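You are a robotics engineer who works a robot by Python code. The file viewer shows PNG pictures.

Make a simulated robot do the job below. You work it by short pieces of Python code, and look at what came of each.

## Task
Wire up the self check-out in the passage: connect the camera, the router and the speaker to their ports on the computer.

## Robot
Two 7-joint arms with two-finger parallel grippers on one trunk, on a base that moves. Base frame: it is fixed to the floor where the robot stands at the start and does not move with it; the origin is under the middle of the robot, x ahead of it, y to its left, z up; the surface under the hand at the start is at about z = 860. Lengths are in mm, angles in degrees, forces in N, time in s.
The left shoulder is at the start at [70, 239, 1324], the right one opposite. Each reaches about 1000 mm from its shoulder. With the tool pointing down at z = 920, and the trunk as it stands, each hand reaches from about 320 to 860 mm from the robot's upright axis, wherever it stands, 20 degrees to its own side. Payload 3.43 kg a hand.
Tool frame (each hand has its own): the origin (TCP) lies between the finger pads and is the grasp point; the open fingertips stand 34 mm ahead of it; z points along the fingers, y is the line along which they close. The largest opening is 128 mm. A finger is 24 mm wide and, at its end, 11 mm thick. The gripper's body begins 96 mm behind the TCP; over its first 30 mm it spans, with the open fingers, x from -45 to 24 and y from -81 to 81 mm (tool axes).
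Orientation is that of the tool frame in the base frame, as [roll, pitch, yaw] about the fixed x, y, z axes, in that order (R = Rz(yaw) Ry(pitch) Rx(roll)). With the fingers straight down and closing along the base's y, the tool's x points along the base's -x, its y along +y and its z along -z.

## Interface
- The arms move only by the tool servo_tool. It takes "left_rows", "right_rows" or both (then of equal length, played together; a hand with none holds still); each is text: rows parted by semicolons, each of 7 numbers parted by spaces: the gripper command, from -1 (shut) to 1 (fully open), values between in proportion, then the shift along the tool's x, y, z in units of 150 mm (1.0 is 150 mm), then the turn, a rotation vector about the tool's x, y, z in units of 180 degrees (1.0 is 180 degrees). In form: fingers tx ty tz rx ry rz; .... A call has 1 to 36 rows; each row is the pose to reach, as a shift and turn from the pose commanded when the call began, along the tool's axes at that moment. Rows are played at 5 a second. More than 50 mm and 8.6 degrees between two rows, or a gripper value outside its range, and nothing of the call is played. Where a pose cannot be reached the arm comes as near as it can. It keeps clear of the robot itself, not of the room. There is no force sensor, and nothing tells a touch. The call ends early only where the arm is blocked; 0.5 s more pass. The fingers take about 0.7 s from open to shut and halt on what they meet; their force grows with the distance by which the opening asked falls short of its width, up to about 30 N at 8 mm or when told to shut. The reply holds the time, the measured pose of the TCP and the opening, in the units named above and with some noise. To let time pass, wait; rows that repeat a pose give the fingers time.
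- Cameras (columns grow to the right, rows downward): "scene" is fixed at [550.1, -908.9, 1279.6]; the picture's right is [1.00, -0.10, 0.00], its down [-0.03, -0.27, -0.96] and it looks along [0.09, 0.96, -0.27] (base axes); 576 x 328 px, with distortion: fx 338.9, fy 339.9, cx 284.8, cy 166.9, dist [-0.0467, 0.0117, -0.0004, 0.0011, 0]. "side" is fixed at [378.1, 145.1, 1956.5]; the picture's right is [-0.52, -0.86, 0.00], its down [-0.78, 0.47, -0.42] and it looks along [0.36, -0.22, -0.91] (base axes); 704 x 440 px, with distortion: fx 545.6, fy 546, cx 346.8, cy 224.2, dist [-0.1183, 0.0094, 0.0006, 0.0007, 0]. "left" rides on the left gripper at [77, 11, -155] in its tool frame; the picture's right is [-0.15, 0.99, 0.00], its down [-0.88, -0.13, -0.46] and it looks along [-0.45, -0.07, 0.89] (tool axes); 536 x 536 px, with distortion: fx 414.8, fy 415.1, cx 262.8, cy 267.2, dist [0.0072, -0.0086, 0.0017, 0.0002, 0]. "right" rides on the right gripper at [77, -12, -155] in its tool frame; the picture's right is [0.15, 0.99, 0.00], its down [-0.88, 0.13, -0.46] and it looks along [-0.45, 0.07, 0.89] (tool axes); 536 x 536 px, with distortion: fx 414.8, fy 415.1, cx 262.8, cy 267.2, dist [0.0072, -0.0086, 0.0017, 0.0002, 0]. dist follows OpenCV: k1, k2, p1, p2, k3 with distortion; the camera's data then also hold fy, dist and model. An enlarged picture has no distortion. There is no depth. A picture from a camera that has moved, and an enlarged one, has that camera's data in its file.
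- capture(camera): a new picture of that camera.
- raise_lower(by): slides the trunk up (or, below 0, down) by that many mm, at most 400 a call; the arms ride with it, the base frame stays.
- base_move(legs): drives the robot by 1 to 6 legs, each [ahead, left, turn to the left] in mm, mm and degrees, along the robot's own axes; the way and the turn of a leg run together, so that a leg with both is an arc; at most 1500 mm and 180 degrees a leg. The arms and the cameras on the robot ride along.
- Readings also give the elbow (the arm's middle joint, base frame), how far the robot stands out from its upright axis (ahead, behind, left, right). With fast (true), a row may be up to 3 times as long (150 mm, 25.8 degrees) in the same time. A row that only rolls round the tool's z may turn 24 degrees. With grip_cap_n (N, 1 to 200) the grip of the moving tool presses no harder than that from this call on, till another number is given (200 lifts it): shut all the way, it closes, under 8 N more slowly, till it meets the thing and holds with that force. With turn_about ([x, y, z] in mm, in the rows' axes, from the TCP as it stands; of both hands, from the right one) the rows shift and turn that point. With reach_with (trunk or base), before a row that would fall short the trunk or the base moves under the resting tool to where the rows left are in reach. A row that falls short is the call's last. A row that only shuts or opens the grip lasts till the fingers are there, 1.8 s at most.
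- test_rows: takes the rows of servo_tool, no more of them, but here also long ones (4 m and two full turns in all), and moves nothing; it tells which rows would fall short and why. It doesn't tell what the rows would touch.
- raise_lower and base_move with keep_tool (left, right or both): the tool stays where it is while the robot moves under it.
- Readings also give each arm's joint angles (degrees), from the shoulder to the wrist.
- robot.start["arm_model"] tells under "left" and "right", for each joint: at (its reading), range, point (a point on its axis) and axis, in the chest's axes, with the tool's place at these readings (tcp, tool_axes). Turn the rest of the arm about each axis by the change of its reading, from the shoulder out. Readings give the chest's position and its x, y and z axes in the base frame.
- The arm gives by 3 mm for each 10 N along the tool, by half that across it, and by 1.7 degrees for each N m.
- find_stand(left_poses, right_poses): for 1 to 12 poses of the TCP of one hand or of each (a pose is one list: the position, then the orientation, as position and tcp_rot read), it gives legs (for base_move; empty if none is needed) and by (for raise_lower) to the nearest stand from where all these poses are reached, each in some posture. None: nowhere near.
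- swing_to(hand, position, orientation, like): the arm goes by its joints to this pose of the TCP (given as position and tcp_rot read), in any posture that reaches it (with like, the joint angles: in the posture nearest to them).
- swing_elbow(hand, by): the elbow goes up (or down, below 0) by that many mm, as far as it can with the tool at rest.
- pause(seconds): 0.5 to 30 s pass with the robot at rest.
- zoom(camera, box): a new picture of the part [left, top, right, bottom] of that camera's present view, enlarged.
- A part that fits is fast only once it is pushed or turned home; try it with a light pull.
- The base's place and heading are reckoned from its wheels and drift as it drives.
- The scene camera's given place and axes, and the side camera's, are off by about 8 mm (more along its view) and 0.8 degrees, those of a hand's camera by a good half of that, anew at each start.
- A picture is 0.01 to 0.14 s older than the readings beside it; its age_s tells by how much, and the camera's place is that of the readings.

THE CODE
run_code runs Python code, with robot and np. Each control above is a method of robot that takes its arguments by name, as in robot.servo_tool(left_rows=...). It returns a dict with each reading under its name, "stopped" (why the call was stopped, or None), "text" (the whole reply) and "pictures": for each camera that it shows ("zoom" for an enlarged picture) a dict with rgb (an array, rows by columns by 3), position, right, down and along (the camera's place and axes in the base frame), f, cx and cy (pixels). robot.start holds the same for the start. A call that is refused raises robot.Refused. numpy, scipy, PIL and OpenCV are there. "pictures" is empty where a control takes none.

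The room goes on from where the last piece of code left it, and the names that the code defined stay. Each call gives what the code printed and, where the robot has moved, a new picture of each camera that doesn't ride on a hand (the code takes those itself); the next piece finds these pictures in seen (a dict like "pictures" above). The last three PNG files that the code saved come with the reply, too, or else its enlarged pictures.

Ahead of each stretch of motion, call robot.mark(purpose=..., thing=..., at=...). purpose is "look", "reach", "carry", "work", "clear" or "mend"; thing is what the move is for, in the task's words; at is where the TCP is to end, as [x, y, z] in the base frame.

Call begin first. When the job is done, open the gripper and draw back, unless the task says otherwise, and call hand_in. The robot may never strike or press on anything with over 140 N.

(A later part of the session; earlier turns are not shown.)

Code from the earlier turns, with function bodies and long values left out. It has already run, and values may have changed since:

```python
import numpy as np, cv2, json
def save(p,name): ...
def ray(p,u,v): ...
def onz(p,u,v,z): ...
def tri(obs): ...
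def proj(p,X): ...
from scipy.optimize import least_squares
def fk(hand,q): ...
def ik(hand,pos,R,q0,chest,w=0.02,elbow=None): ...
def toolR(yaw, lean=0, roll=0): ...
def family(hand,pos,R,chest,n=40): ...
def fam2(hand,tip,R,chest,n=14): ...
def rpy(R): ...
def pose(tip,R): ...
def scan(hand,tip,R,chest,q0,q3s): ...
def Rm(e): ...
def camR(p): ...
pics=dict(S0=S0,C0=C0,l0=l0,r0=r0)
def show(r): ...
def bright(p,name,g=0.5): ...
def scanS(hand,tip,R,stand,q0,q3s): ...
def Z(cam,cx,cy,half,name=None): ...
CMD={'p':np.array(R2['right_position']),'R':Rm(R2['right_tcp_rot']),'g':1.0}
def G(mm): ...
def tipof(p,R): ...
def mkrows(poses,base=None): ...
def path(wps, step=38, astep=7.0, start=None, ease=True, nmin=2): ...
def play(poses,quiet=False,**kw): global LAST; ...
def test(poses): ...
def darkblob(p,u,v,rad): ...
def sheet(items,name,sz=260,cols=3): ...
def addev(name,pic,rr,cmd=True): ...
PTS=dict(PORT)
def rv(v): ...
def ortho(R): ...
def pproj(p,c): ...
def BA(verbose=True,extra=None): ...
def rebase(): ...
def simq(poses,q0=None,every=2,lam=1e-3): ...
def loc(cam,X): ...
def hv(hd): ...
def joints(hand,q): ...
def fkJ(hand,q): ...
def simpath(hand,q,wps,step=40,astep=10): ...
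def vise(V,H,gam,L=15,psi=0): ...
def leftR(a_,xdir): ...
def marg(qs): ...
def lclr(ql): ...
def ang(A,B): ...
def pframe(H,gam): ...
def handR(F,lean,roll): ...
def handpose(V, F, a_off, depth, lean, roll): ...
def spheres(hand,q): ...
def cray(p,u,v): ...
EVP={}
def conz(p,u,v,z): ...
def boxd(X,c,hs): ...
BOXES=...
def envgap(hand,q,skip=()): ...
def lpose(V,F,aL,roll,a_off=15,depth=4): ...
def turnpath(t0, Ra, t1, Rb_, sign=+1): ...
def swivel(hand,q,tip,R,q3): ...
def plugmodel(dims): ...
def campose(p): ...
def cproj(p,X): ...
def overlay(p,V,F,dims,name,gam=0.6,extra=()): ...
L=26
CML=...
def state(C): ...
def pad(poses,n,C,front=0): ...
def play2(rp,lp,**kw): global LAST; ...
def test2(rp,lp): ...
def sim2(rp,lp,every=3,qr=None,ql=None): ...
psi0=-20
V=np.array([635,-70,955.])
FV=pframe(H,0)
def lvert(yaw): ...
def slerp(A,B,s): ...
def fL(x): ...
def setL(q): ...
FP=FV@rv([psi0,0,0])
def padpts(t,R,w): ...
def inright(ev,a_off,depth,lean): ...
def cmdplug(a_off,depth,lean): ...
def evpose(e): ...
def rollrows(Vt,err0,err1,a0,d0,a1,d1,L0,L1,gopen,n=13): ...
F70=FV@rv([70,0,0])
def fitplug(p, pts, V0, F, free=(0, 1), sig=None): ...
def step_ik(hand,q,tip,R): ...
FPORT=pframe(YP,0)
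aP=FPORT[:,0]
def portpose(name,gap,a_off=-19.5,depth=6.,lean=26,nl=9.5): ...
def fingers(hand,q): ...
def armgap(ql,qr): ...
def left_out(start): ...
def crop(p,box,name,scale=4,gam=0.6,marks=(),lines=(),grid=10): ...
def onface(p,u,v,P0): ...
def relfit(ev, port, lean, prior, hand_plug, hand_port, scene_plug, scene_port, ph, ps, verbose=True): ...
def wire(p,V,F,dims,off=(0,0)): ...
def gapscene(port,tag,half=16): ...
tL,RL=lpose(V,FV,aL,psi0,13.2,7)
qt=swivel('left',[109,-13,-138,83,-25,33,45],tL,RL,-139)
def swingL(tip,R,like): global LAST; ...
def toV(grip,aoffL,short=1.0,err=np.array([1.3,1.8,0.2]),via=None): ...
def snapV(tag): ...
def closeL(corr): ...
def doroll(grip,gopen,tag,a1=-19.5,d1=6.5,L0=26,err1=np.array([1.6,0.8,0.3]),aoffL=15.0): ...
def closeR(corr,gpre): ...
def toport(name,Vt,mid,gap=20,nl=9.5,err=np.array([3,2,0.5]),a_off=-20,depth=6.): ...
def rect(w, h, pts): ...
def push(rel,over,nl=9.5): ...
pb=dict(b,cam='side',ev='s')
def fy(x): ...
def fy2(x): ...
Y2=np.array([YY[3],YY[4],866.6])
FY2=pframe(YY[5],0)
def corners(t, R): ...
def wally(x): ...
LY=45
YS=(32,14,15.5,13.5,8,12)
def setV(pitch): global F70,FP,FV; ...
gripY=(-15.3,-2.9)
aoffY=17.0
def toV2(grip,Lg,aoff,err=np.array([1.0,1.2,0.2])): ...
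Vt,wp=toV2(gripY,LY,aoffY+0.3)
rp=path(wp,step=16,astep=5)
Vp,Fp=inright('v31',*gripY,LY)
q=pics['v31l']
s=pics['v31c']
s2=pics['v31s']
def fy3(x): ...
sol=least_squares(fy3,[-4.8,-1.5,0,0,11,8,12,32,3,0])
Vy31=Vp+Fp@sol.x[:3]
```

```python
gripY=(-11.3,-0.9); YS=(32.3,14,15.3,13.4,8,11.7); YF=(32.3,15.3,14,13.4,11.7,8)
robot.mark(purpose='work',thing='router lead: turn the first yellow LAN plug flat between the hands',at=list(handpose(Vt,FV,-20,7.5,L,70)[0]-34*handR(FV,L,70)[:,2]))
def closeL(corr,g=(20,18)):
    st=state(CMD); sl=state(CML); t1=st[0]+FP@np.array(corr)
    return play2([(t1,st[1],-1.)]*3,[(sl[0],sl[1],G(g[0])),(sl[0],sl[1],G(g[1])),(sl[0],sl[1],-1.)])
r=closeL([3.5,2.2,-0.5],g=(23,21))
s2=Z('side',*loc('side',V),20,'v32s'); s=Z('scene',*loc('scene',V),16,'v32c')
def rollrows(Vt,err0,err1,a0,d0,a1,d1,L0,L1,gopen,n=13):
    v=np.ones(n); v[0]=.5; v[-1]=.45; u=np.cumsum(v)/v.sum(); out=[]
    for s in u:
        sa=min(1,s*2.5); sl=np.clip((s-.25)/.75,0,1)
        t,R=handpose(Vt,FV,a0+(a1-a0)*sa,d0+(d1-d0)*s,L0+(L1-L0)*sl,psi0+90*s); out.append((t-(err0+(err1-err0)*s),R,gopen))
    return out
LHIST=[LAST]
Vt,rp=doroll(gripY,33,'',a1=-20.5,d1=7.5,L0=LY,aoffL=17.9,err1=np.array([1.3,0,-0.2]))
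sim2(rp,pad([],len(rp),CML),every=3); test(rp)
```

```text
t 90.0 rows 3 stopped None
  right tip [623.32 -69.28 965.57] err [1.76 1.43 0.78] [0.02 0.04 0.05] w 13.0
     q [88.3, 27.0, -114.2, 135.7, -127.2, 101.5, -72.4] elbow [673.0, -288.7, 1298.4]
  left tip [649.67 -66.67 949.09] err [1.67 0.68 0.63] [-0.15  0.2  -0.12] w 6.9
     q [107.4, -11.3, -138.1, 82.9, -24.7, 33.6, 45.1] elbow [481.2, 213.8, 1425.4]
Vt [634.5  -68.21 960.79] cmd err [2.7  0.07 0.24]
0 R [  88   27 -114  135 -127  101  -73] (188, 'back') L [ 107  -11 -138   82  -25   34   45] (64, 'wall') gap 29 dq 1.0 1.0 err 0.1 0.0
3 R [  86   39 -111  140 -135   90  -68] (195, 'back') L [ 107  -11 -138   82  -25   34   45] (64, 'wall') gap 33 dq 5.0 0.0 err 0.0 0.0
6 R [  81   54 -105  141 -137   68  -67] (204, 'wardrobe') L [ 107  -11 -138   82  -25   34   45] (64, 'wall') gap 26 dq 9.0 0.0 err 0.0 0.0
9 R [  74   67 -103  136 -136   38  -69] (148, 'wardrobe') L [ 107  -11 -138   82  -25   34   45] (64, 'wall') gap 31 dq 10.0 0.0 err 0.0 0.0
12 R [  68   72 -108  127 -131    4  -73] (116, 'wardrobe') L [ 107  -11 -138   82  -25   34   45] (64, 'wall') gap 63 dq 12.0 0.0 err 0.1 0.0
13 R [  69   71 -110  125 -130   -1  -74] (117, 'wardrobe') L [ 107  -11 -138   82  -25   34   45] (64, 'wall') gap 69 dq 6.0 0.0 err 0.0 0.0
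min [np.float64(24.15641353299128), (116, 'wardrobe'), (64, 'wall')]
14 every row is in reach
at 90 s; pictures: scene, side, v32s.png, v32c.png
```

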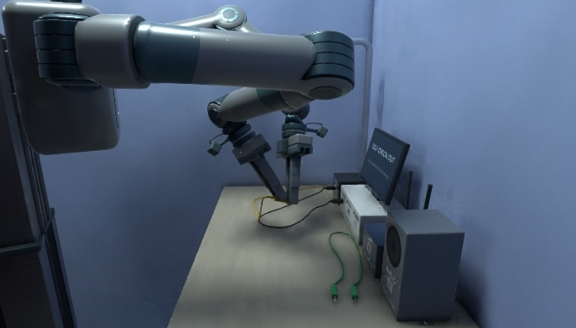

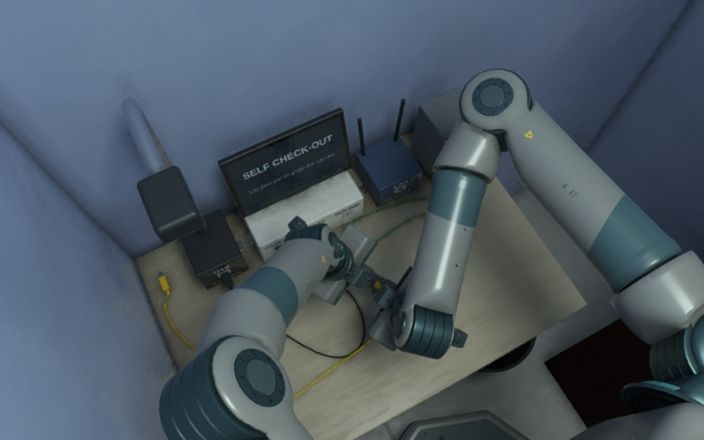

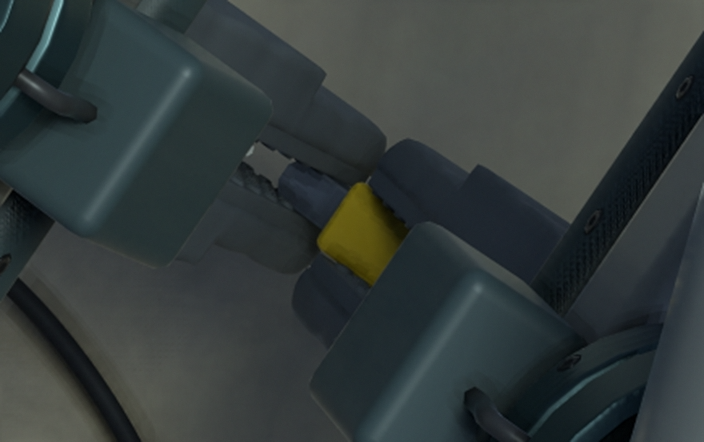

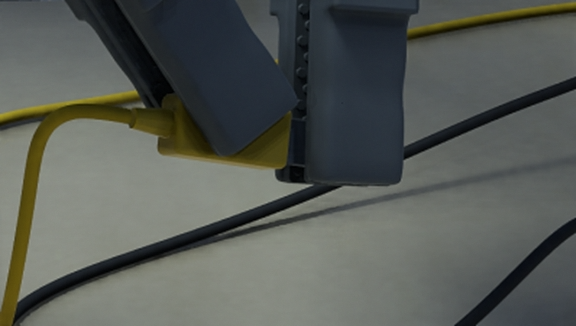

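```python
Vt,rp=doroll(gripY,33,'',a1=-20.5,d1=7.5,L0=LY,aoffL=19.3,err1=np.array([1.3,0,-0.2]))
r=play(rp); print(r['left_width'],r['left_elbow'])
p=Z('right',262,250,60,'v33r'); p['ev']='v33'; addev('v33',p,LAST); evpose('v33'); print(EVP['v33'][0]-CMD['p'],F70.T@(tipof(*EVP['v33'])-Vt))
overlay(p,Vt,F70,YF,'o1.png')
s2=Z('side',*loc('side',V),20,'v33s')
```

```text
Vt [633.21 -68.56 961.22] cmd err [ 1.42 -0.28  0.67]
t 94.4 rows 14 stopped None tip [611.01 -65.85 965.85] err [0.59 1.34 0.77] [-0.06  0.13 -0.02] w 32.9
   q [65.3, 71.8, -106.1, 125.9, -130.7, 0.4, -73.3] elbow [527.8, -598.3, 1249.5] chest [97.7, -87.4, 1325.3]
6.9 [483.9, 215.8, 1423.9]
[0.63 1.07 0.96] [-21.2    1.35  -8.27]
at 94 s; pictures: scene, side, v33r.png, o1.png, v33s.png
```

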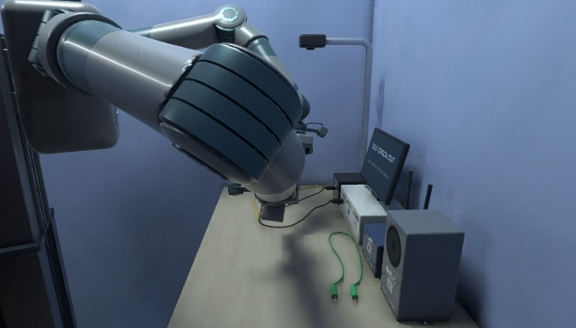

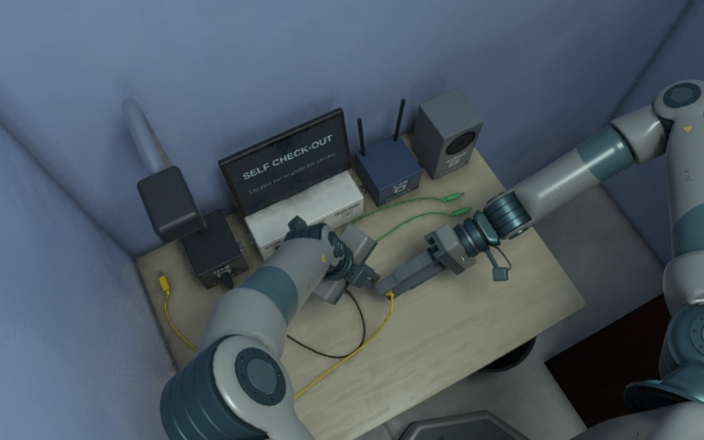

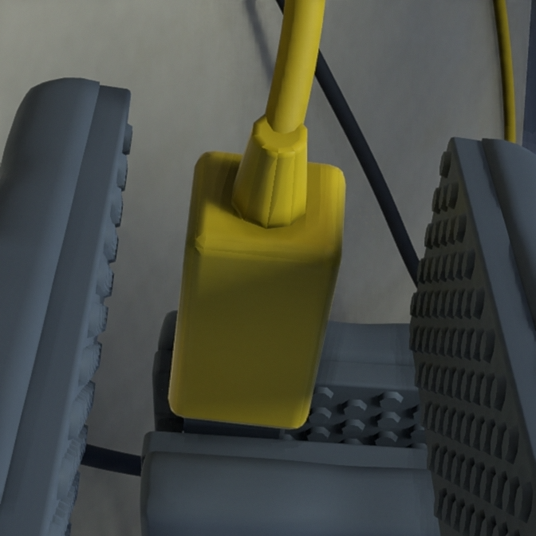

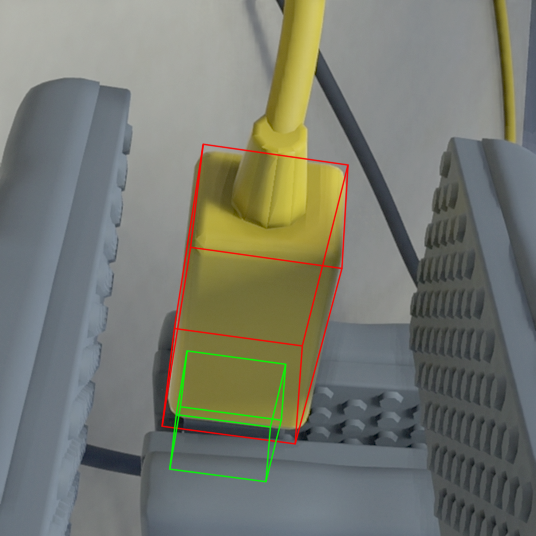

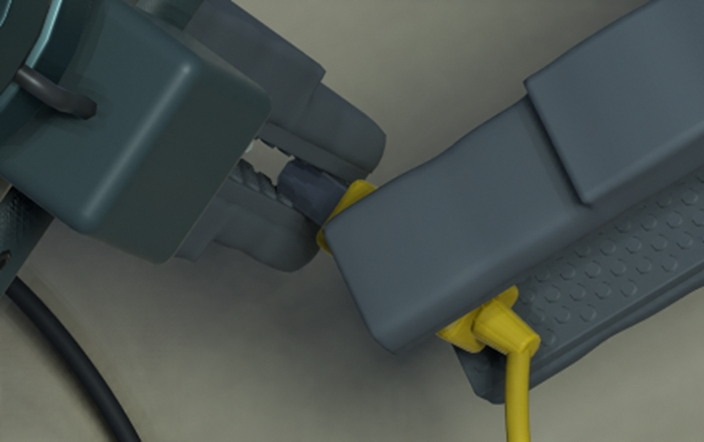

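```python
r=closeR([0,-1.0,0],20)
PTS['router']=PTS['router']+np.array([-0.8,0,0])
def toport(name,Vt,mid,hmid,gap=18,nl=9.5,err=np.array([2,1,0.]),a_off=-20,depth=6.):
    pp=portpose(name,gap,a_off,depth,L,nl); p2=portpose(name,gap+26,a_off,depth,L,nl)
    st=state(CMD); w1=(st[0]-10*FP[:,0]+[0,-6,0],slerp(st[1],pp[1],.18),-1.)
    rp=path([w1,(*handpose(np.array(mid,float),pframe(hmid,-4),a_off,depth,L,24),-1.),(p2[0]-err+[0,0,4],p2[1],-1.),(pp[0]-err,pp[1],-1.)],step=34,astep=6.5)
    sl=state(CML); lo_=left_out((sl[0],sl[1],G(26)))
    n=max(len(rp)+4,len(lo_)+1)
    return pad(rp,n,CMD,front=4),pad([(sl[0],sl[1],G(26))]+lo_,n,CML)
gF=(-20.5,7.5)
rp,lp=toport('router',Vt,[695,-170,945],6,nl=13.4,err=np.array([2,-1,0.]),a_off=gF[0],depth=gF[1])
sim2(rp,lp,every=3); test2(rp,lp)
```

```text
t 96.1 rows 3 stopped None
  right tip [610.54 -66.08 965.  ] err [0.27 1.46 0.65] [ 0.18 -0.31  0.14] w 15.0
     q [65.0, 71.8, -106.1, 125.7, -131.0, -0.1, -73.7] elbow [527.8, -598.3, 1247.6]
  left tip [649.91 -66.75 949.05] err [2.07 0.48 0.63] [ 0.06  0.48 -0.18] w 6.9
     q [106.9, -11.2, -138.1, 82.5, -24.7, 33.9, 44.8] elbow [484.9, 215.7, 1422.6]
0 R [  68   72 -110  125 -130   -1  -73] (116, 'wardrobe') L [ 107  -11 -138   82  -25   34   45] (64, 'wall') gap 70 dq 4.0 1.0 err 0.0 0.0
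3 R [  68   72 -110  125 -130   -1  -73] (116, 'wardrobe') L [ 122  -16 -140   88  -25   39   52] (81, 'head') gap 99 dq 0.0 6.0 err 0.0 0.0
6 R [  61   73  -94  135 -136   26  -70] (107, 'wardrobe') L [ 139  -13 -137  100  -24   43   56] (73, 'head') gap 149 dq 9.0 5.0 err 0.0 0.0
9 R [  68   73  -96  135 -134   44  -79] (111, 'wardrobe') L [ 153   -7 -131  109  -21   50   57] (118, 'wall') gap 211 dq 5.0 4.0 err 0.0 0.0
12 R [  71   70  -98  133 -138   61  -82] (127, 'wardrobe') L [ 158   -3 -129  113  -19   53   58] (108, 'wall') gap 225 dq 7.0 0.0 err 0.0 0.0
15 R [  72   63 -100  125 -140   76  -82] (98, 'speaker') L [ 158   -3 -129  113  -19   53   58] (108, 'wall') gap 217 dq 3.0 0.0 err 0.0 0.0
16 R [  72   63 -100  123 -139   74  -84] (83, 'speaker') L [ 158   -3 -129  113  -19   53   58] (108, 'wall') gap 226 dq 3.0 0.0 err 0.0 0.0
min [np.float64(68.62446587704562), (83, 'speaker'), (64, 'wall')]
17 every row is in reach
at 96 s; pictures: scene, side
```

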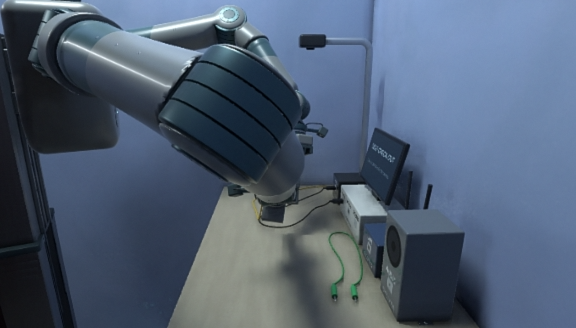

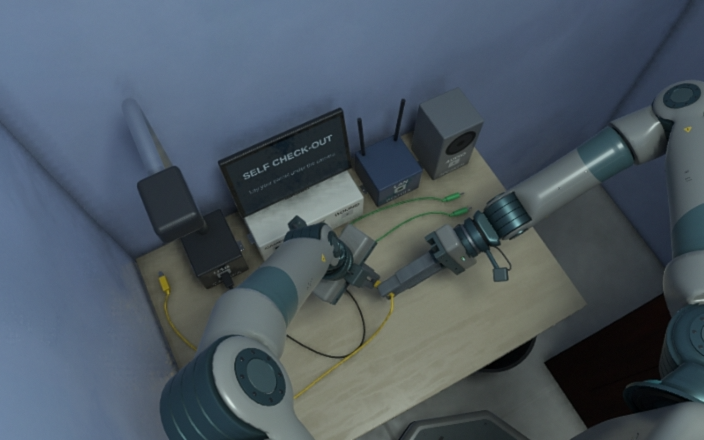

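```python
robot.mark(purpose='carry',thing="router lead: first yellow LAN plug to the router's LAN port",at=list(rp[-1][0]-34*rp[-1][1][:,2]))
r=play2(rp,lp)
ph=Z('right',255,295,32,'i34d'); ph['ev']='i34'; addev('i34',ph,LAST); evpose('i34'); print(EVP['i34'][0]-CMD['p'])
ps=gapscene('router','i34c',20); crop(ps,(150,100,380,240),'c1.png',scale=4)
```

```text
t 101.0 rows 17 stopped None
  right tip [ 752.07 -235.34  897.64] err [0.77 1.69 0.76] [-0.09  0.01 -0.29] w 14.9
     q [73.3, 62.8, -101.3, 123.4, -138.6, 74.7, -82.7] elbow [577.5, -543.3, 1250.6]
  left tip [ 481.31    9.51 1262.2 ] err [3.4 1.6 0.2] [-0.16  0.16  0.  ] w 25.6
     q [146.7, 4.8, -115.5, 112.9, -36.9, 61.1, 75.9] elbow [297.9, 263.1, 1672.8]
[-0.48  1.39  0.69]
at 101 s; pictures: scene, side, i34d.png, c1.png
```

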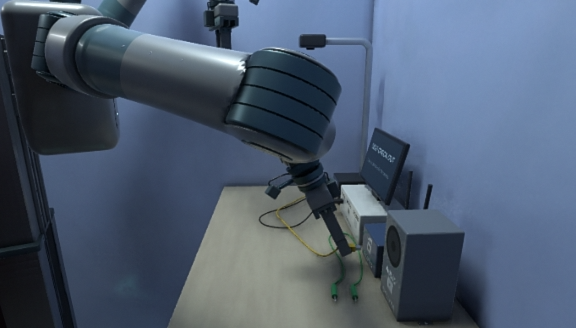

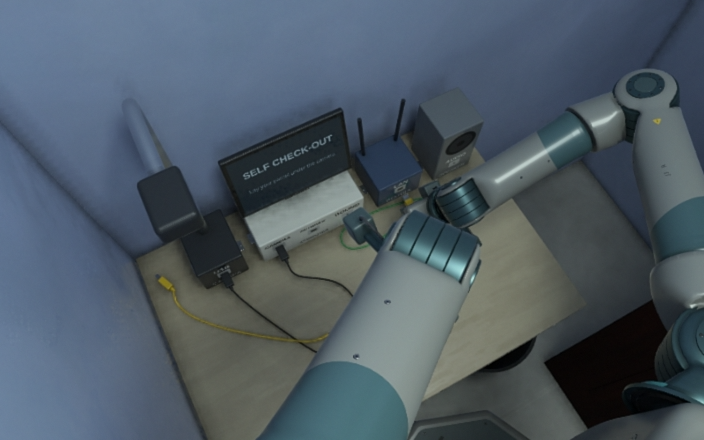

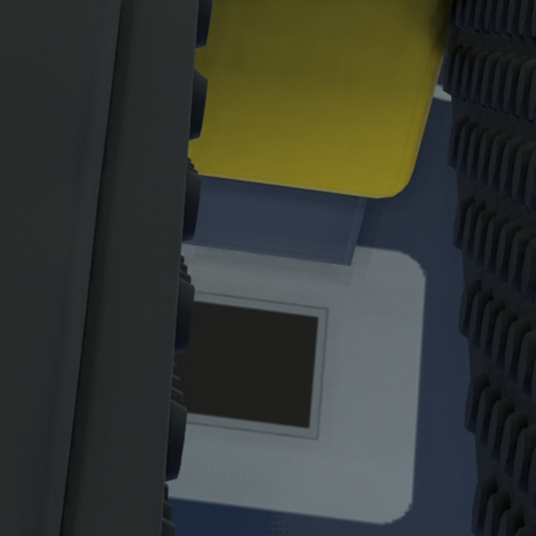

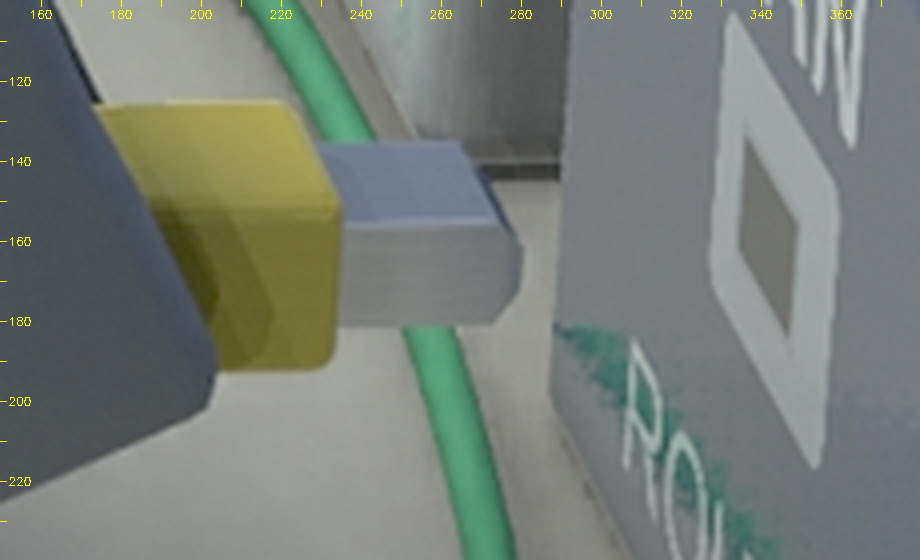

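```python
SCN=rect(13.1,9.15,[(347,185),(334.3,161),(336,133.5),(349.3,156)])
HP=[((11.07,5.85,4),351,265)]
fit=relfit('i34','router',26,[-20.7,0,-7.8],HP,rect(13.1,9.15,[None,(318,317),(309,429),None])+rect(14.5,10.5,[None,(328,308),(318,439),None]),
   [((11.07,-5.85,4),274.5,155),((11.07,-5.85,-4),273,180.5),((11.07,5.85,4),264.5,135)],SCN,ph,ps)
print(fit['grip'])
st=state(CMD); rel=fit['rel']; adv=rel[0]-13.4-3.5
robot.mark(purpose='work',thing="router lead: plug into the router's LAN port",at=list(CMD['p']+FPORT@rel))
rows=[(st[0]+FPORT@np.array([adv*x,rel[1]*s*.9,rel[2]*s]),st[1],-1.) for x,s in ((.3,.6),(.7,1),(.92,1),(1,1))]
r=play(rows)
ph=Z('right',255,295,32,'i35d'); ph['ev']='i35'; addev('i35',ph,LAST); evpose('i35'); print(EVP['i35'][0]-CMD['p'])
ps=gapscene('router','i35c',20); crop(ps,(150,100,380,240),'c1.png',scale=4)
```

```text
x [ 1.28  0.23 -0.75  0.03 -0.75  1.5  -0.25  7.06  1.26  0.14] 
res [-0.33  0.25 -0.   -0.32 -0.26 -0.31  0.25  0.86 -0.08 -0.44  0.06  0.23 -0.24  0.31 -0.36 -0.24  0.01 -0.06 -0.08  0.85  0.41 -0.81 -0.15 -0.35]
port - plug face (port axes) [31.81 -0.78 -0.42] plug axis [57.3  -0.11 -0.13] roll -0.09554061282701297
[-21.98  -0.23  -7.05]
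t 102.2 rows 4 stopped None tip [ 767.17 -237.84  897.34] err [1.02 0.71 0.88] [-0.09  0.01 -0.29] w 14.9
   q [73.7, 62.7, -100.9, 121.0, -137.5, 73.3, -84.6] elbow [580.8, -541.9, 1252.1] chest [97.6, -86.4, 1322.3]
[0.04 0.16 0.52]
at 102 s; pictures: scene, side, i35d.png, c1.png
```

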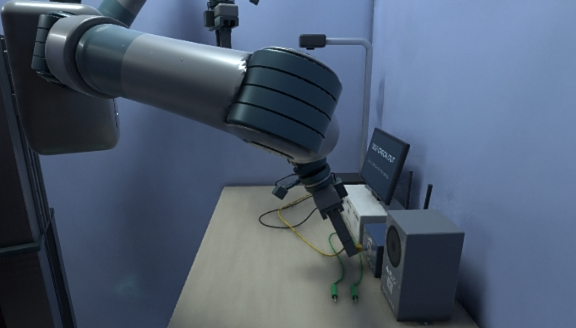

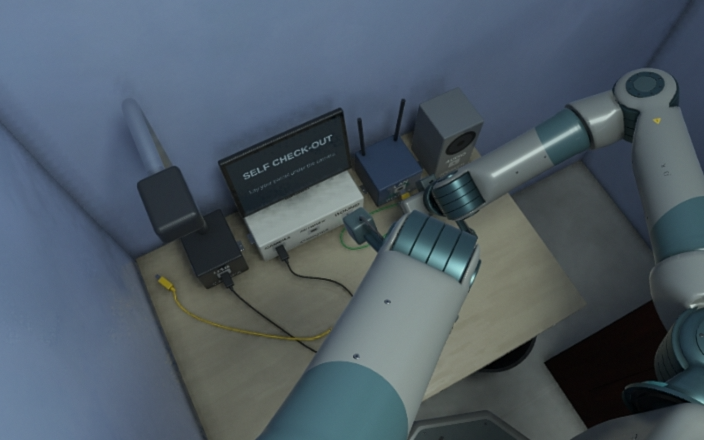

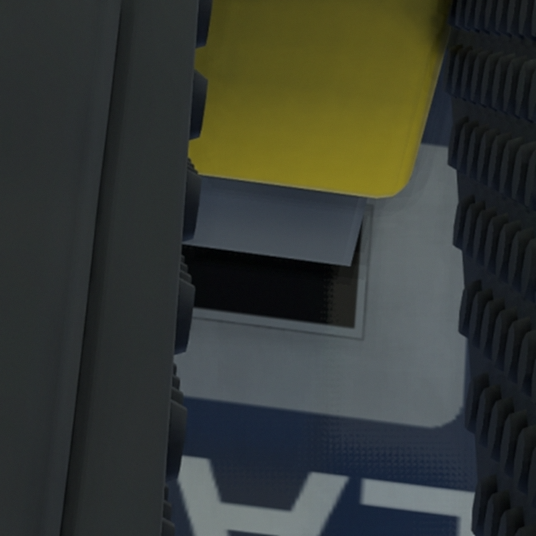

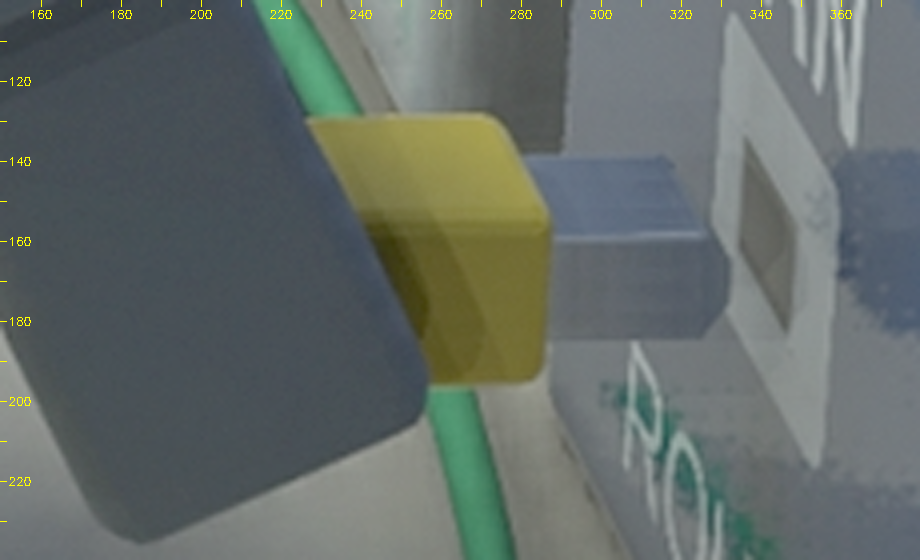

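```python
fit=relfit('i35','router',26,[-22,0,-7.05],HP,rect(13.1,9.15,[None,None,(354,328),None])+rect(14.5,10.5,[None,(374,204),(363,339),None]),
   [((11.07,-5.85,4),326.5,158.5),((11.07,-5.85,-4),325,184),((11.07,5.85,4),316.5,138.5)],SCN,ph,ps)
rel=fit['rel']
if np.hypot(rel[1],rel[2])<1.6:
    base,Rp,rows=push(rel,6.5,13.4); r=play(rows)
    ph=Z('right',255,275,40,'i36d'); ph['ev']='i36'; addev('i36',ph,LAST); evpose('i36'); print(EVP['i36'][0]-CMD['p'])
    crop(gapscene('router','i36c',20),(150,100,380,240),'c1.png',scale=4)
```

```text
x [ 0.01  0.25 -0.07  0.17  0.19  0.84 -0.18  3.04  0.51 -0.03] 
res [-0.37 -0.15 -0.15 -0.08 -0.2   0.78  0.32 -0.54  0.65  0.07  0.11  0.19 -0.72 -0.49 -0.05  0.11 -0.23  0.99  0.28 -0.7  -0.19 -0.2 ]
port - plug face (port axes) [17.2   0.4   0.26] plug axis [57.3  -0.21 -0.2 ] roll -0.12124078779170704
t 104.2 rows 10 stopped None tip [ 784.25 -238.67  897.14] err [-5.17  0.72  0.62] [-0.05  0.8  -0.09] w 14.9
   q [74.3, 62.1, -100.4, 117.4, -135.0, 71.4, -87.8] elbow [585.3, -537.7, 1255.7] chest [95.2, -87.2, 1322.3]
[-6.37  0.78  0.78]
at 104 s; pictures: scene, side, i36d.png, c1.png
```

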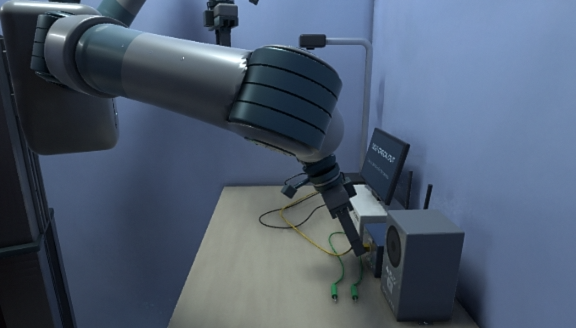

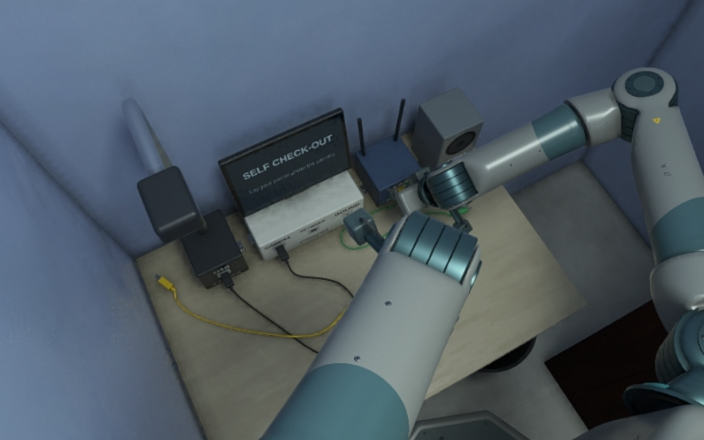

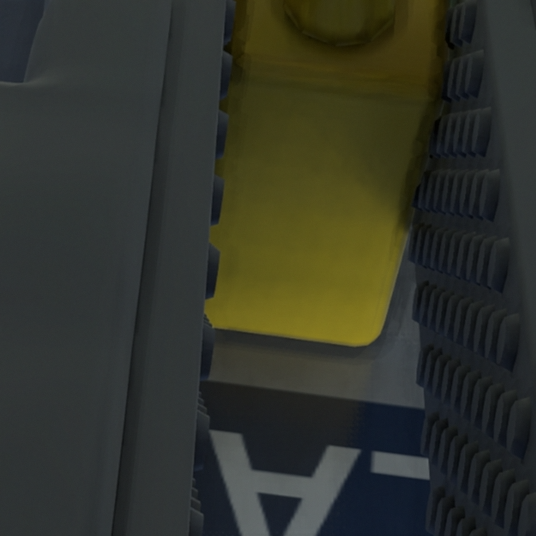

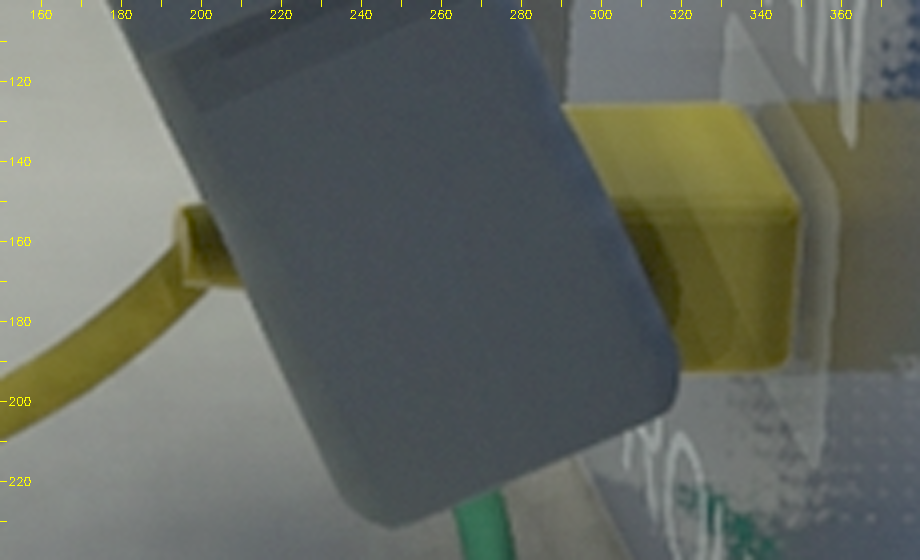

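```python
r=play([(base+aP*x,Rp,-1.) for x in (19,14.3,14.3)])
crop(gapscene('router','i37c',20),(150,100,380,240),'c1.png',scale=3)
s2=Z('side',172,290,30,'y37s'); s2['ev']='s'
```

```text
t 105.0 rows 3 stopped None tip [ 784.27 -238.61  896.79] err [3.92 0.3  0.12] [-0.08  0.2  -0.19] w 14.9
   q [74.0, 62.3, -100.3, 118.3, -136.2, 72.0, -86.9] elbow [582.9, -540.1, 1253.9] chest [97.9, -85.7, 1321.8]
at 105 s; pictures: scene, side, c1.png, y37s.png
```

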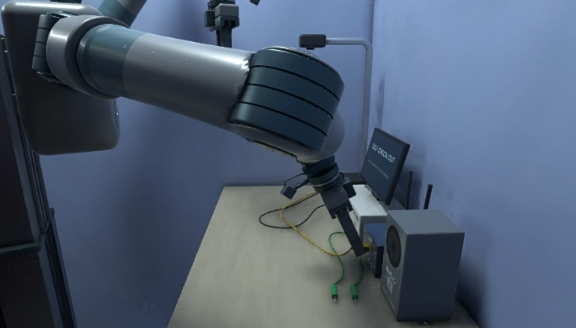

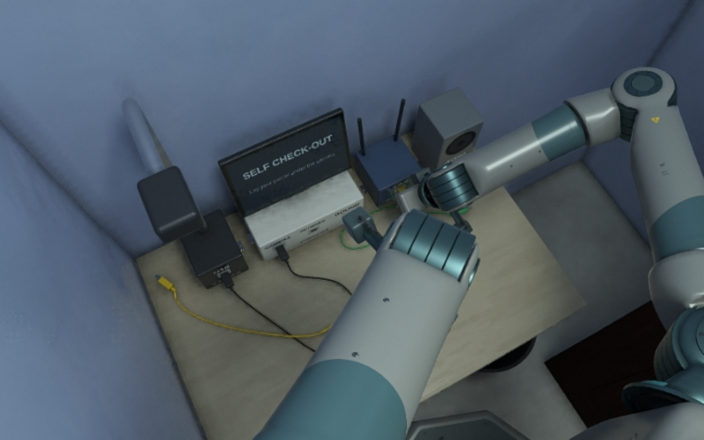

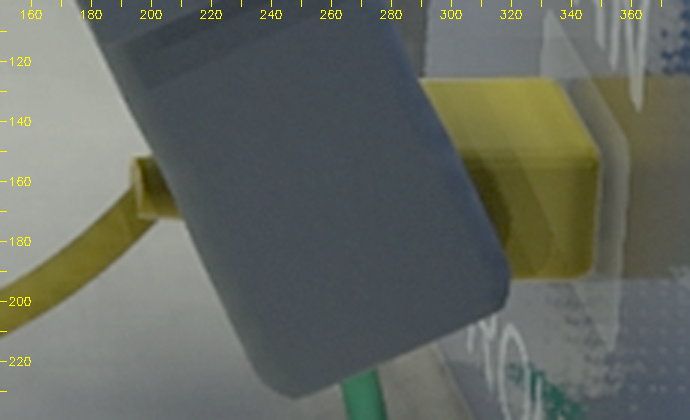

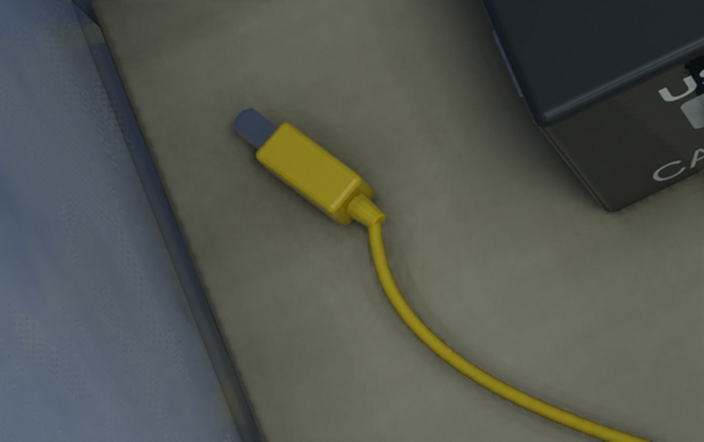

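```python
print('Y2 by side cam',conz(pb,390.5,119.5,874),'by grip',Y2-4*FY2[:,0])
X=np.array([conz(s2,u,v,873.6) for u,v in [(332,214),(365,181),(287,122),(254,154)]]); dd=X[2]+X[3]-X[0]-X[1]
hd=np.degrees(np.arctan2(dd[1],dd[0])); print(X.mean(0),hd,np.linalg.norm(dd)/2)
Y1=X.mean(0)+16.1*hv(hd); Y1[2]=866.6; FY1=pframe(hd,0)
overlay(s2,Y1,FY1,YS,'o1.png')
qr=np.array(LAST['right_joint angles'],float); ql=np.array(LAST['left_joint angles'],float)
def fingerpts(t,R,w):
    return np.array([t+R@np.array([x,sy*(w/2+th),-z]) for x in (-12,12) for sy in (-1,1) for z,th in [(0,12),(20,13),(40,18.4),(70,18.4),(100,18.4),(125,18.4)]])
for L_ in (26,32,38,45):
    g_=(-27+12*np.cos(np.radians(L_)),6.0-12*np.sin(np.radians(L_)))
    t,R=handpose(Y1,FY1,*g_,L_,0)
    qs,e_,d_=simpath('right',qr,[state(CMD)[:2],([760,100,950],toolR(10,30,0)),(t+[-50,-25,50],R),(t,R)])
    C=corners(t,R)
    print(L_,t.round(0),qs[-1].round(0),round(e_,1),'rail-wall',round((wally(C[:,0])-C[:,1]).min()+8),'finger-base',boxd(fingerpts(t,R,24),*BOXES['cambase']).min().round(0),'rail-base',boxd(C,*BOXES['cambase']).min().round(0),'pole',boxd(C,*BOXES['pole']).min().round(0),'gap',round(armgap(ql,qs[-1])))
    test([([760,100,950],toolR(10,30,0),0),(t+[-50,-25,50],R,0),(t,R,0),(t+[5,3,0],R,0)])
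```

```text
Y2 by side cam [900.48 255.94 874.  ] by grip [897.24 255.18 866.6 ]
[886.37 294.35 873.6 ] 23.392748393369846 31.929688662796448
26 [886. 294. 866.] [  72.  -21.  -88.    2. -111.   49. -152.] 13.2 rail-wall -8 finger-base 22.0 rail-base 28.0 pole 35.0 gap -24
4 right hand would fall short: row 3, 4 (row 3: the arm is stretched; short by 17.0 mm and 0.0 degrees; the last pose is in reach with the trunk moved by -150.0 mm; with reach_with the robot looks for a place from which the rows are in reach)
32 [886. 294. 867.] [  72.  -12.  -94.   24. -122.   50. -132.] 0.2 rail-wall -1 finger-base 17.0 rail-base 20.0 pole 36.0 gap 15
4 every row is in reach
38 [885. 294. 868.] [  72.   -7.  -98.   37. -132.   49. -117.] 0.1 rail-wall 5 finger-base 13.0 rail-base 14.0 pole 42.0 gap 43
4 every row is in reach
45 [884. 293. 869.] [  71.   -4. -101.   46. -145.   49. -103.] 0.1 rail-wall 13 finger-base 14.0 rail-base 17.0 pole 53.0 gap 61
4 every row is in reach
at 105 s; pictures: scene, side, o1.png
```

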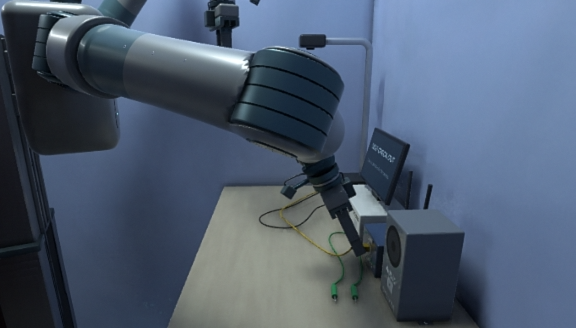

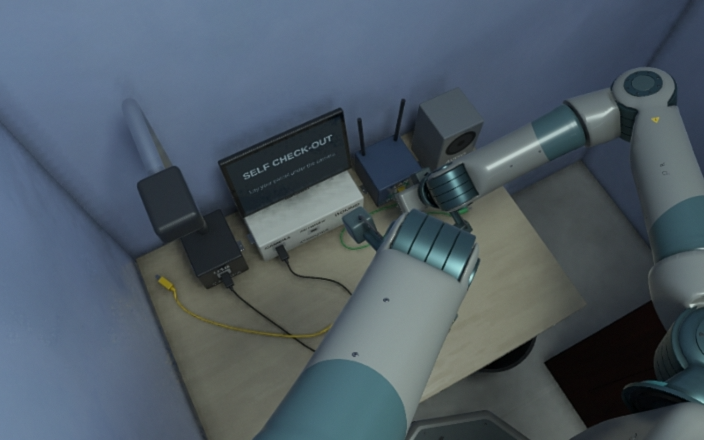

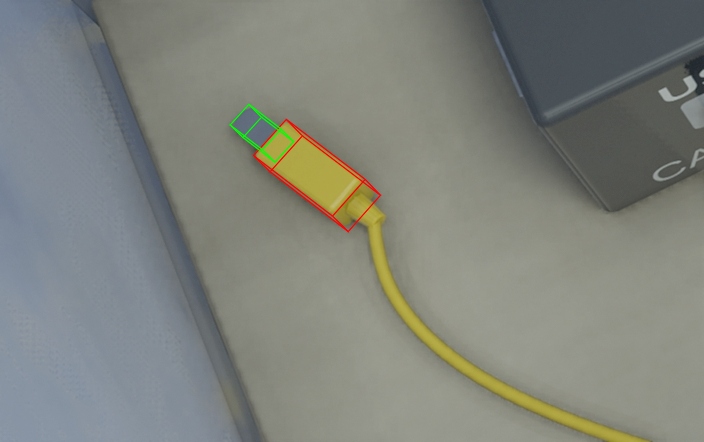

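```python
def fingerpts(t,R,w):
    return np.array([t+R@np.array([x,sy*(w/2+(12.5 if z<38 else 18.4)),-z]) for x in (-12,0,12) for sy in (-1,1) for z in range(0,130,6)])
def housing(t,R):
    return np.array([t-34*R[:,2]+R@np.array([x,y,z]) for x in (-27,25) for y in range(-68,69,8) for z in (-96,-126,-150)]+[t-34*R[:,2]+R@np.array([-46,y,z]) for y in (-22,0,22) for z in (-96,-126)])
def clr(poses):
    out=[]
    for t,R,g in poses:
        Pn=np.vstack([fingerpts(t,R,(g+1)*64),housing(t,R)])
        d_={k:boxd(Pn,*BOXES[k]).min() for k in ('cambase','pole','comp','router','speaker','screen')}; d_['wall']=(wally(Pn[:,0])-Pn[:,1]).min()
        k=min(d_,key=d_.get); out.append((round(d_[k]),k))
    return out
BOXES['comp']=([873,-33,901],[55,120,43]); BOXES['router']=([856,-244,901],[50,55,43])
gy=(-28+12*np.cos(np.radians(LY)),6.3-12*np.sin(np.radians(LY)))
ty,Ry=handpose(Y1,FY1,*gy,LY,0); st=state(CMD)
hovY=(ty+FY1@np.array([-42,0,26]),handR(FY1,LY,1),G(25))
rp=path([(st[0]-36*st[1][:,2]-8*aP,st[1],G(30)),(np.array([745,-110,965]),toolR(0,30,0),G(28)),(np.array([755,90,965]),toolR(10,38,2),G(26)),(np.array([795,222,935]),toolR(20,44,2),G(25)),(hovY[0]+FY1@[-12,-3,9],handR(FY1,LY,1.5),G(25))],step=38,astep=6,start=(st[0],st[1],G(30)))
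rp+=[(hovY[0]+FY1@[-4,-1,3],handR(FY1,LY,1.2),G(25)),hovY]
sim2(rp,pad([],len(rp),CML),every=3); test(rp+[(ty,Ry,G(24))]); print(clr(rp+[(ty,Ry,G(24))]))
```

```text
0 R [  75   63 -100  122 -136   74  -86] (73, 'speaker') L [ 146    4 -116  113  -37   61   76] (31, 'wall') gap 226 dq 3.0 1.0 err 0.0 0.0
3 R [  78   55  -98  126 -135   84  -80] (141, 'screen') L [ 146    4 -116  113  -37   61   76] (31, 'wall') gap 141 dq 6.0 0.0 err 0.0 0.0
6 R [  78   39  -98  121 -138   89  -76] (151, 'screen') L [ 146    4 -116  113  -37   61   76] (31, 'wall') gap 72 dq 5.0 0.0 err 0.0 0.0
9 R [  78   26  -98  111 -142   87  -77] (151, 'head') L [ 146    4 -116  113  -37   61   76] (31, 'wall') gap 64 dq 4.0 0.0 err 0.0 0.0
12 R [  77   15  -99   95 -147   79  -83] (123, 'wall') L [ 146    4 -116  113  -37   61   76] (31, 'wall') gap 99 dq 6.0 0.0 err 0.0 0.0
15 R [  74    6 -101   73 -149   63  -92] (51, 'wall') L [ 146    4 -116  113  -37   61   76] (31, 'wall') gap 104 dq 8.0 0.0 err 0.0 0.0
18 R [  73    3 -101   64 -148   58  -95] (34, 'wall') L [ 146    4 -116  113  -37   61   76] (31, 'wall') gap 88 dq 2.0 0.0 err 0.1 0.0
min [np.float64(59.70776427381654), (34, 'wall'), (31, 'wall')]
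20 every row is in reach
[(30, 'router'), (41, 'router'), (49, 'router'), (57, 'router'), (62, 'comp'), (63, 'comp'), (64, 'comp'), (64, 'comp'), (63, 'comp'), (62, 'comp'), (60, 'comp'), (54, 'cambase'), (40, 'cambase'), (26, 'cambase'), (10, 'cambase'), (10, 'cambase'), (9, 'cambase'), (10, 'cambase'), (11, 'cambase'), (13, 'cambase')]
at 105 s; pictures: scene, side
```

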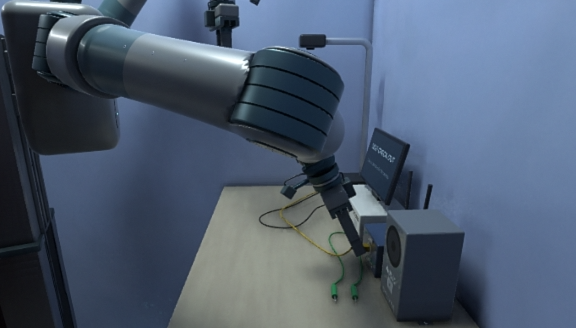

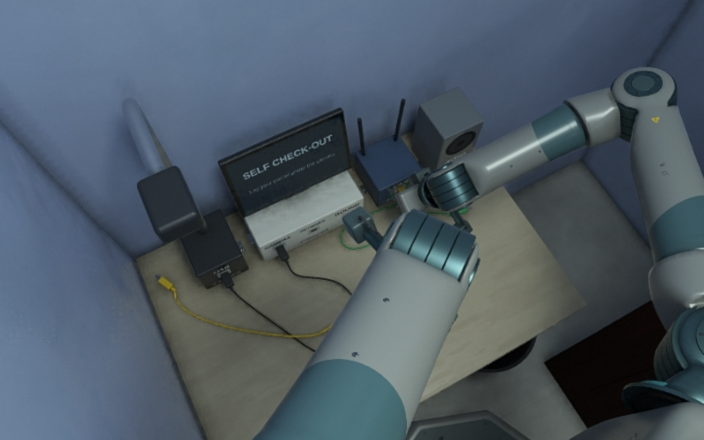

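```python
hovY=(ty+FY1@np.array([-42,5,26]),handR(FY1,LY,0),G(25))
rp=path([(st[0]-36*st[1][:,2]-8*aP,st[1],G(30)),(np.array([742,-110,965]),toolR(0,30,0),G(28)),(np.array([748,90,965]),toolR(10,38,2),G(26)),(np.array([778,228,935]),toolR(19,44,1),G(25)),(hovY[0]+FY1@[-14,3,9],handR(FY1,LY,0),G(25))],step=38,astep=6,start=(st[0],st[1],G(30)))
rp+=[(hovY[0]+FY1@[-5,1,3],handR(FY1,LY,0),G(25)),hovY]
cl=clr(rp); print(cl)
if min(cl)[0]>=13:
    robot.mark(purpose='clear',thing="router lead: first yellow LAN plug, seated in the router's LAN port",at=list(CMD['p']-36*st[1][:,2]))
    r=play([(st[0],st[1],G(30))])
    robot.mark(purpose='reach',thing='router lead: second yellow LAN plug',at=list(ty-34*Ry[:,2]))
    r=play(rp)
    p=Z('right',260,235,55,'y38'); p['ev']='e38'; addev('e38',p,LAST); evpose('e38'); print(EVP['e38'][0]-CMD['p'])
    overlay(p,Y1,FY1,YS,'o1.png')
    s2=Z('side',180,295,36,'y38s'); s2['ev']='s'; overlay(s2,Y1,FY1,YS,'o2.png',extra=padpts(*EVP['e38'],25))
```

```text
[(30, 'router'), (42, 'router'), (51, 'router'), (60, 'router'), (65, 'comp'), (66, 'comp'), (67, 'comp'), (68, 'comp'), (68, 'comp'), (68, 'comp'), (66, 'comp'), (61, 'cambase'), (51, 'cambase'), (40, 'cambase'), (24, 'cambase'), (23, 'cambase'), (21, 'cambase'), (18, 'cambase'), (17, 'cambase')]
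t 105.6 rows 1 stopped None tip [ 781.17 -239.48  897.69] err [ 0.82 -0.6   1.02] [ 0.01  0.2  -0.25] w 29.9
   q [74.0, 62.4, -100.3, 118.5, -136.2, 72.0, -86.8] elbow [581.5, -539.6, 1256.4] chest [96.7, -87.0, 1322.7]
t 110.7 rows 19 stopped None tip [843.47 281.93 895.06] err [0.76 1.04 0.27] [ 0.06  0.03 -0.12] w 25.4
   q [74.0, 1.6, -102.6, 64.5, -147.6, 59.3, -94.2] elbow [619.7, -113.4, 1202.0] chest [97.4, -83.4, 1324.6]
[-0.63  0.91  0.14]
at 111 s; pictures: scene, side, o1.png, y38s.png, o2.png
```

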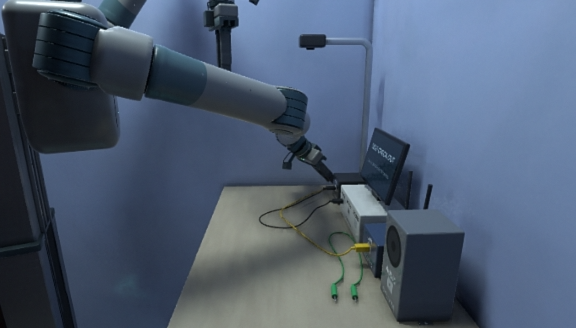

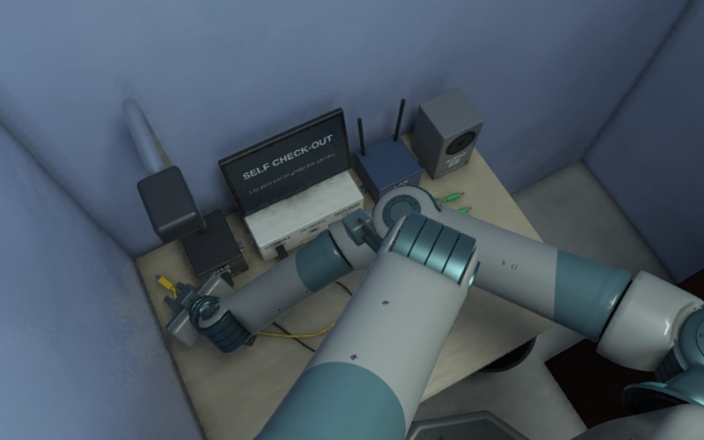

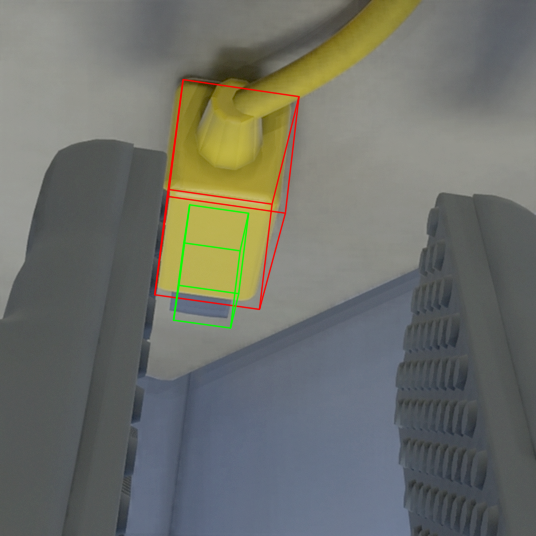

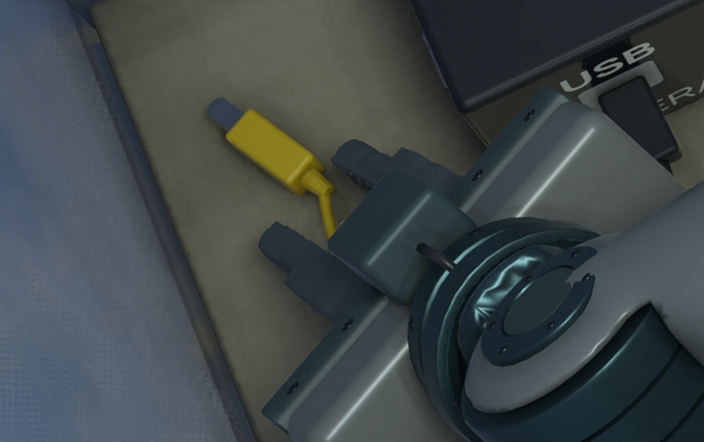

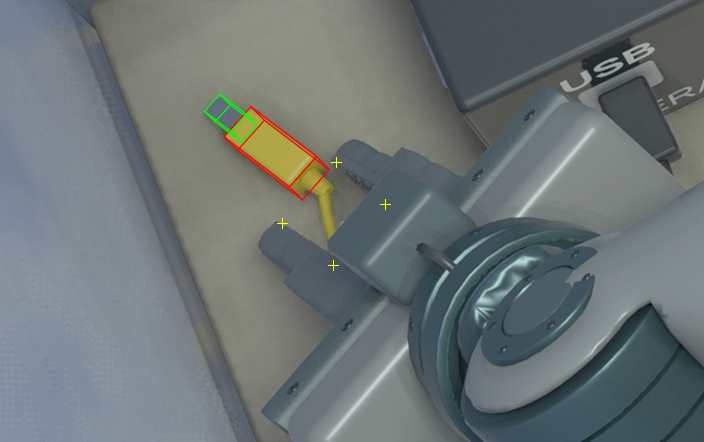

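```python
tg=ty+FY1@np.array([0,-0.4,0])-np.array([1.2,0.6,0.3])
rp=path([(tg+FY1@np.array([-20,1.5,14]),Ry,G(25)),(tg+FY1@np.array([-7,0,6]),Ry,G(24)),(tg,Ry,G(23))],step=12,astep=3)
print(clr(rp)); test(rp)
r=play(rp+[(tg,Ry,-1.)])
p=Z('right',262,250,60,'y39'); p['ev']='e39'; addev('e39',p,LAST); evpose('e39'); print(EVP['e39'][0]-CMD['p'],'grip',FY1.T@(tipof(*EVP['e39'])-Y1))
s2=Z('side',180,295,36,'y39s')
```

```text
[(16, 'cambase'), (15, 'cambase'), (13, 'cambase'), (12, 'cambase'), (12, 'cambase'), (13, 'cambase')]
6 every row is in reach
t 112.7 rows 7 stopped None tip [884.23 294.36 868.44] err [ 1.87  2.52 -0.13] [-0.18 -0.3  -0.28] w 12.9
   q [71.7, -3.5, -102.9, 47.6, -144.7, 49.6, -101.1] elbow [599.7, -80.8, 1182.7] chest [97.2, -83.3, 1324.6]
[1.58 1.61 0.27] grip [-18.69   0.19   2.23]
at 113 s; pictures: scene, side, y39.png, y39s.png
```

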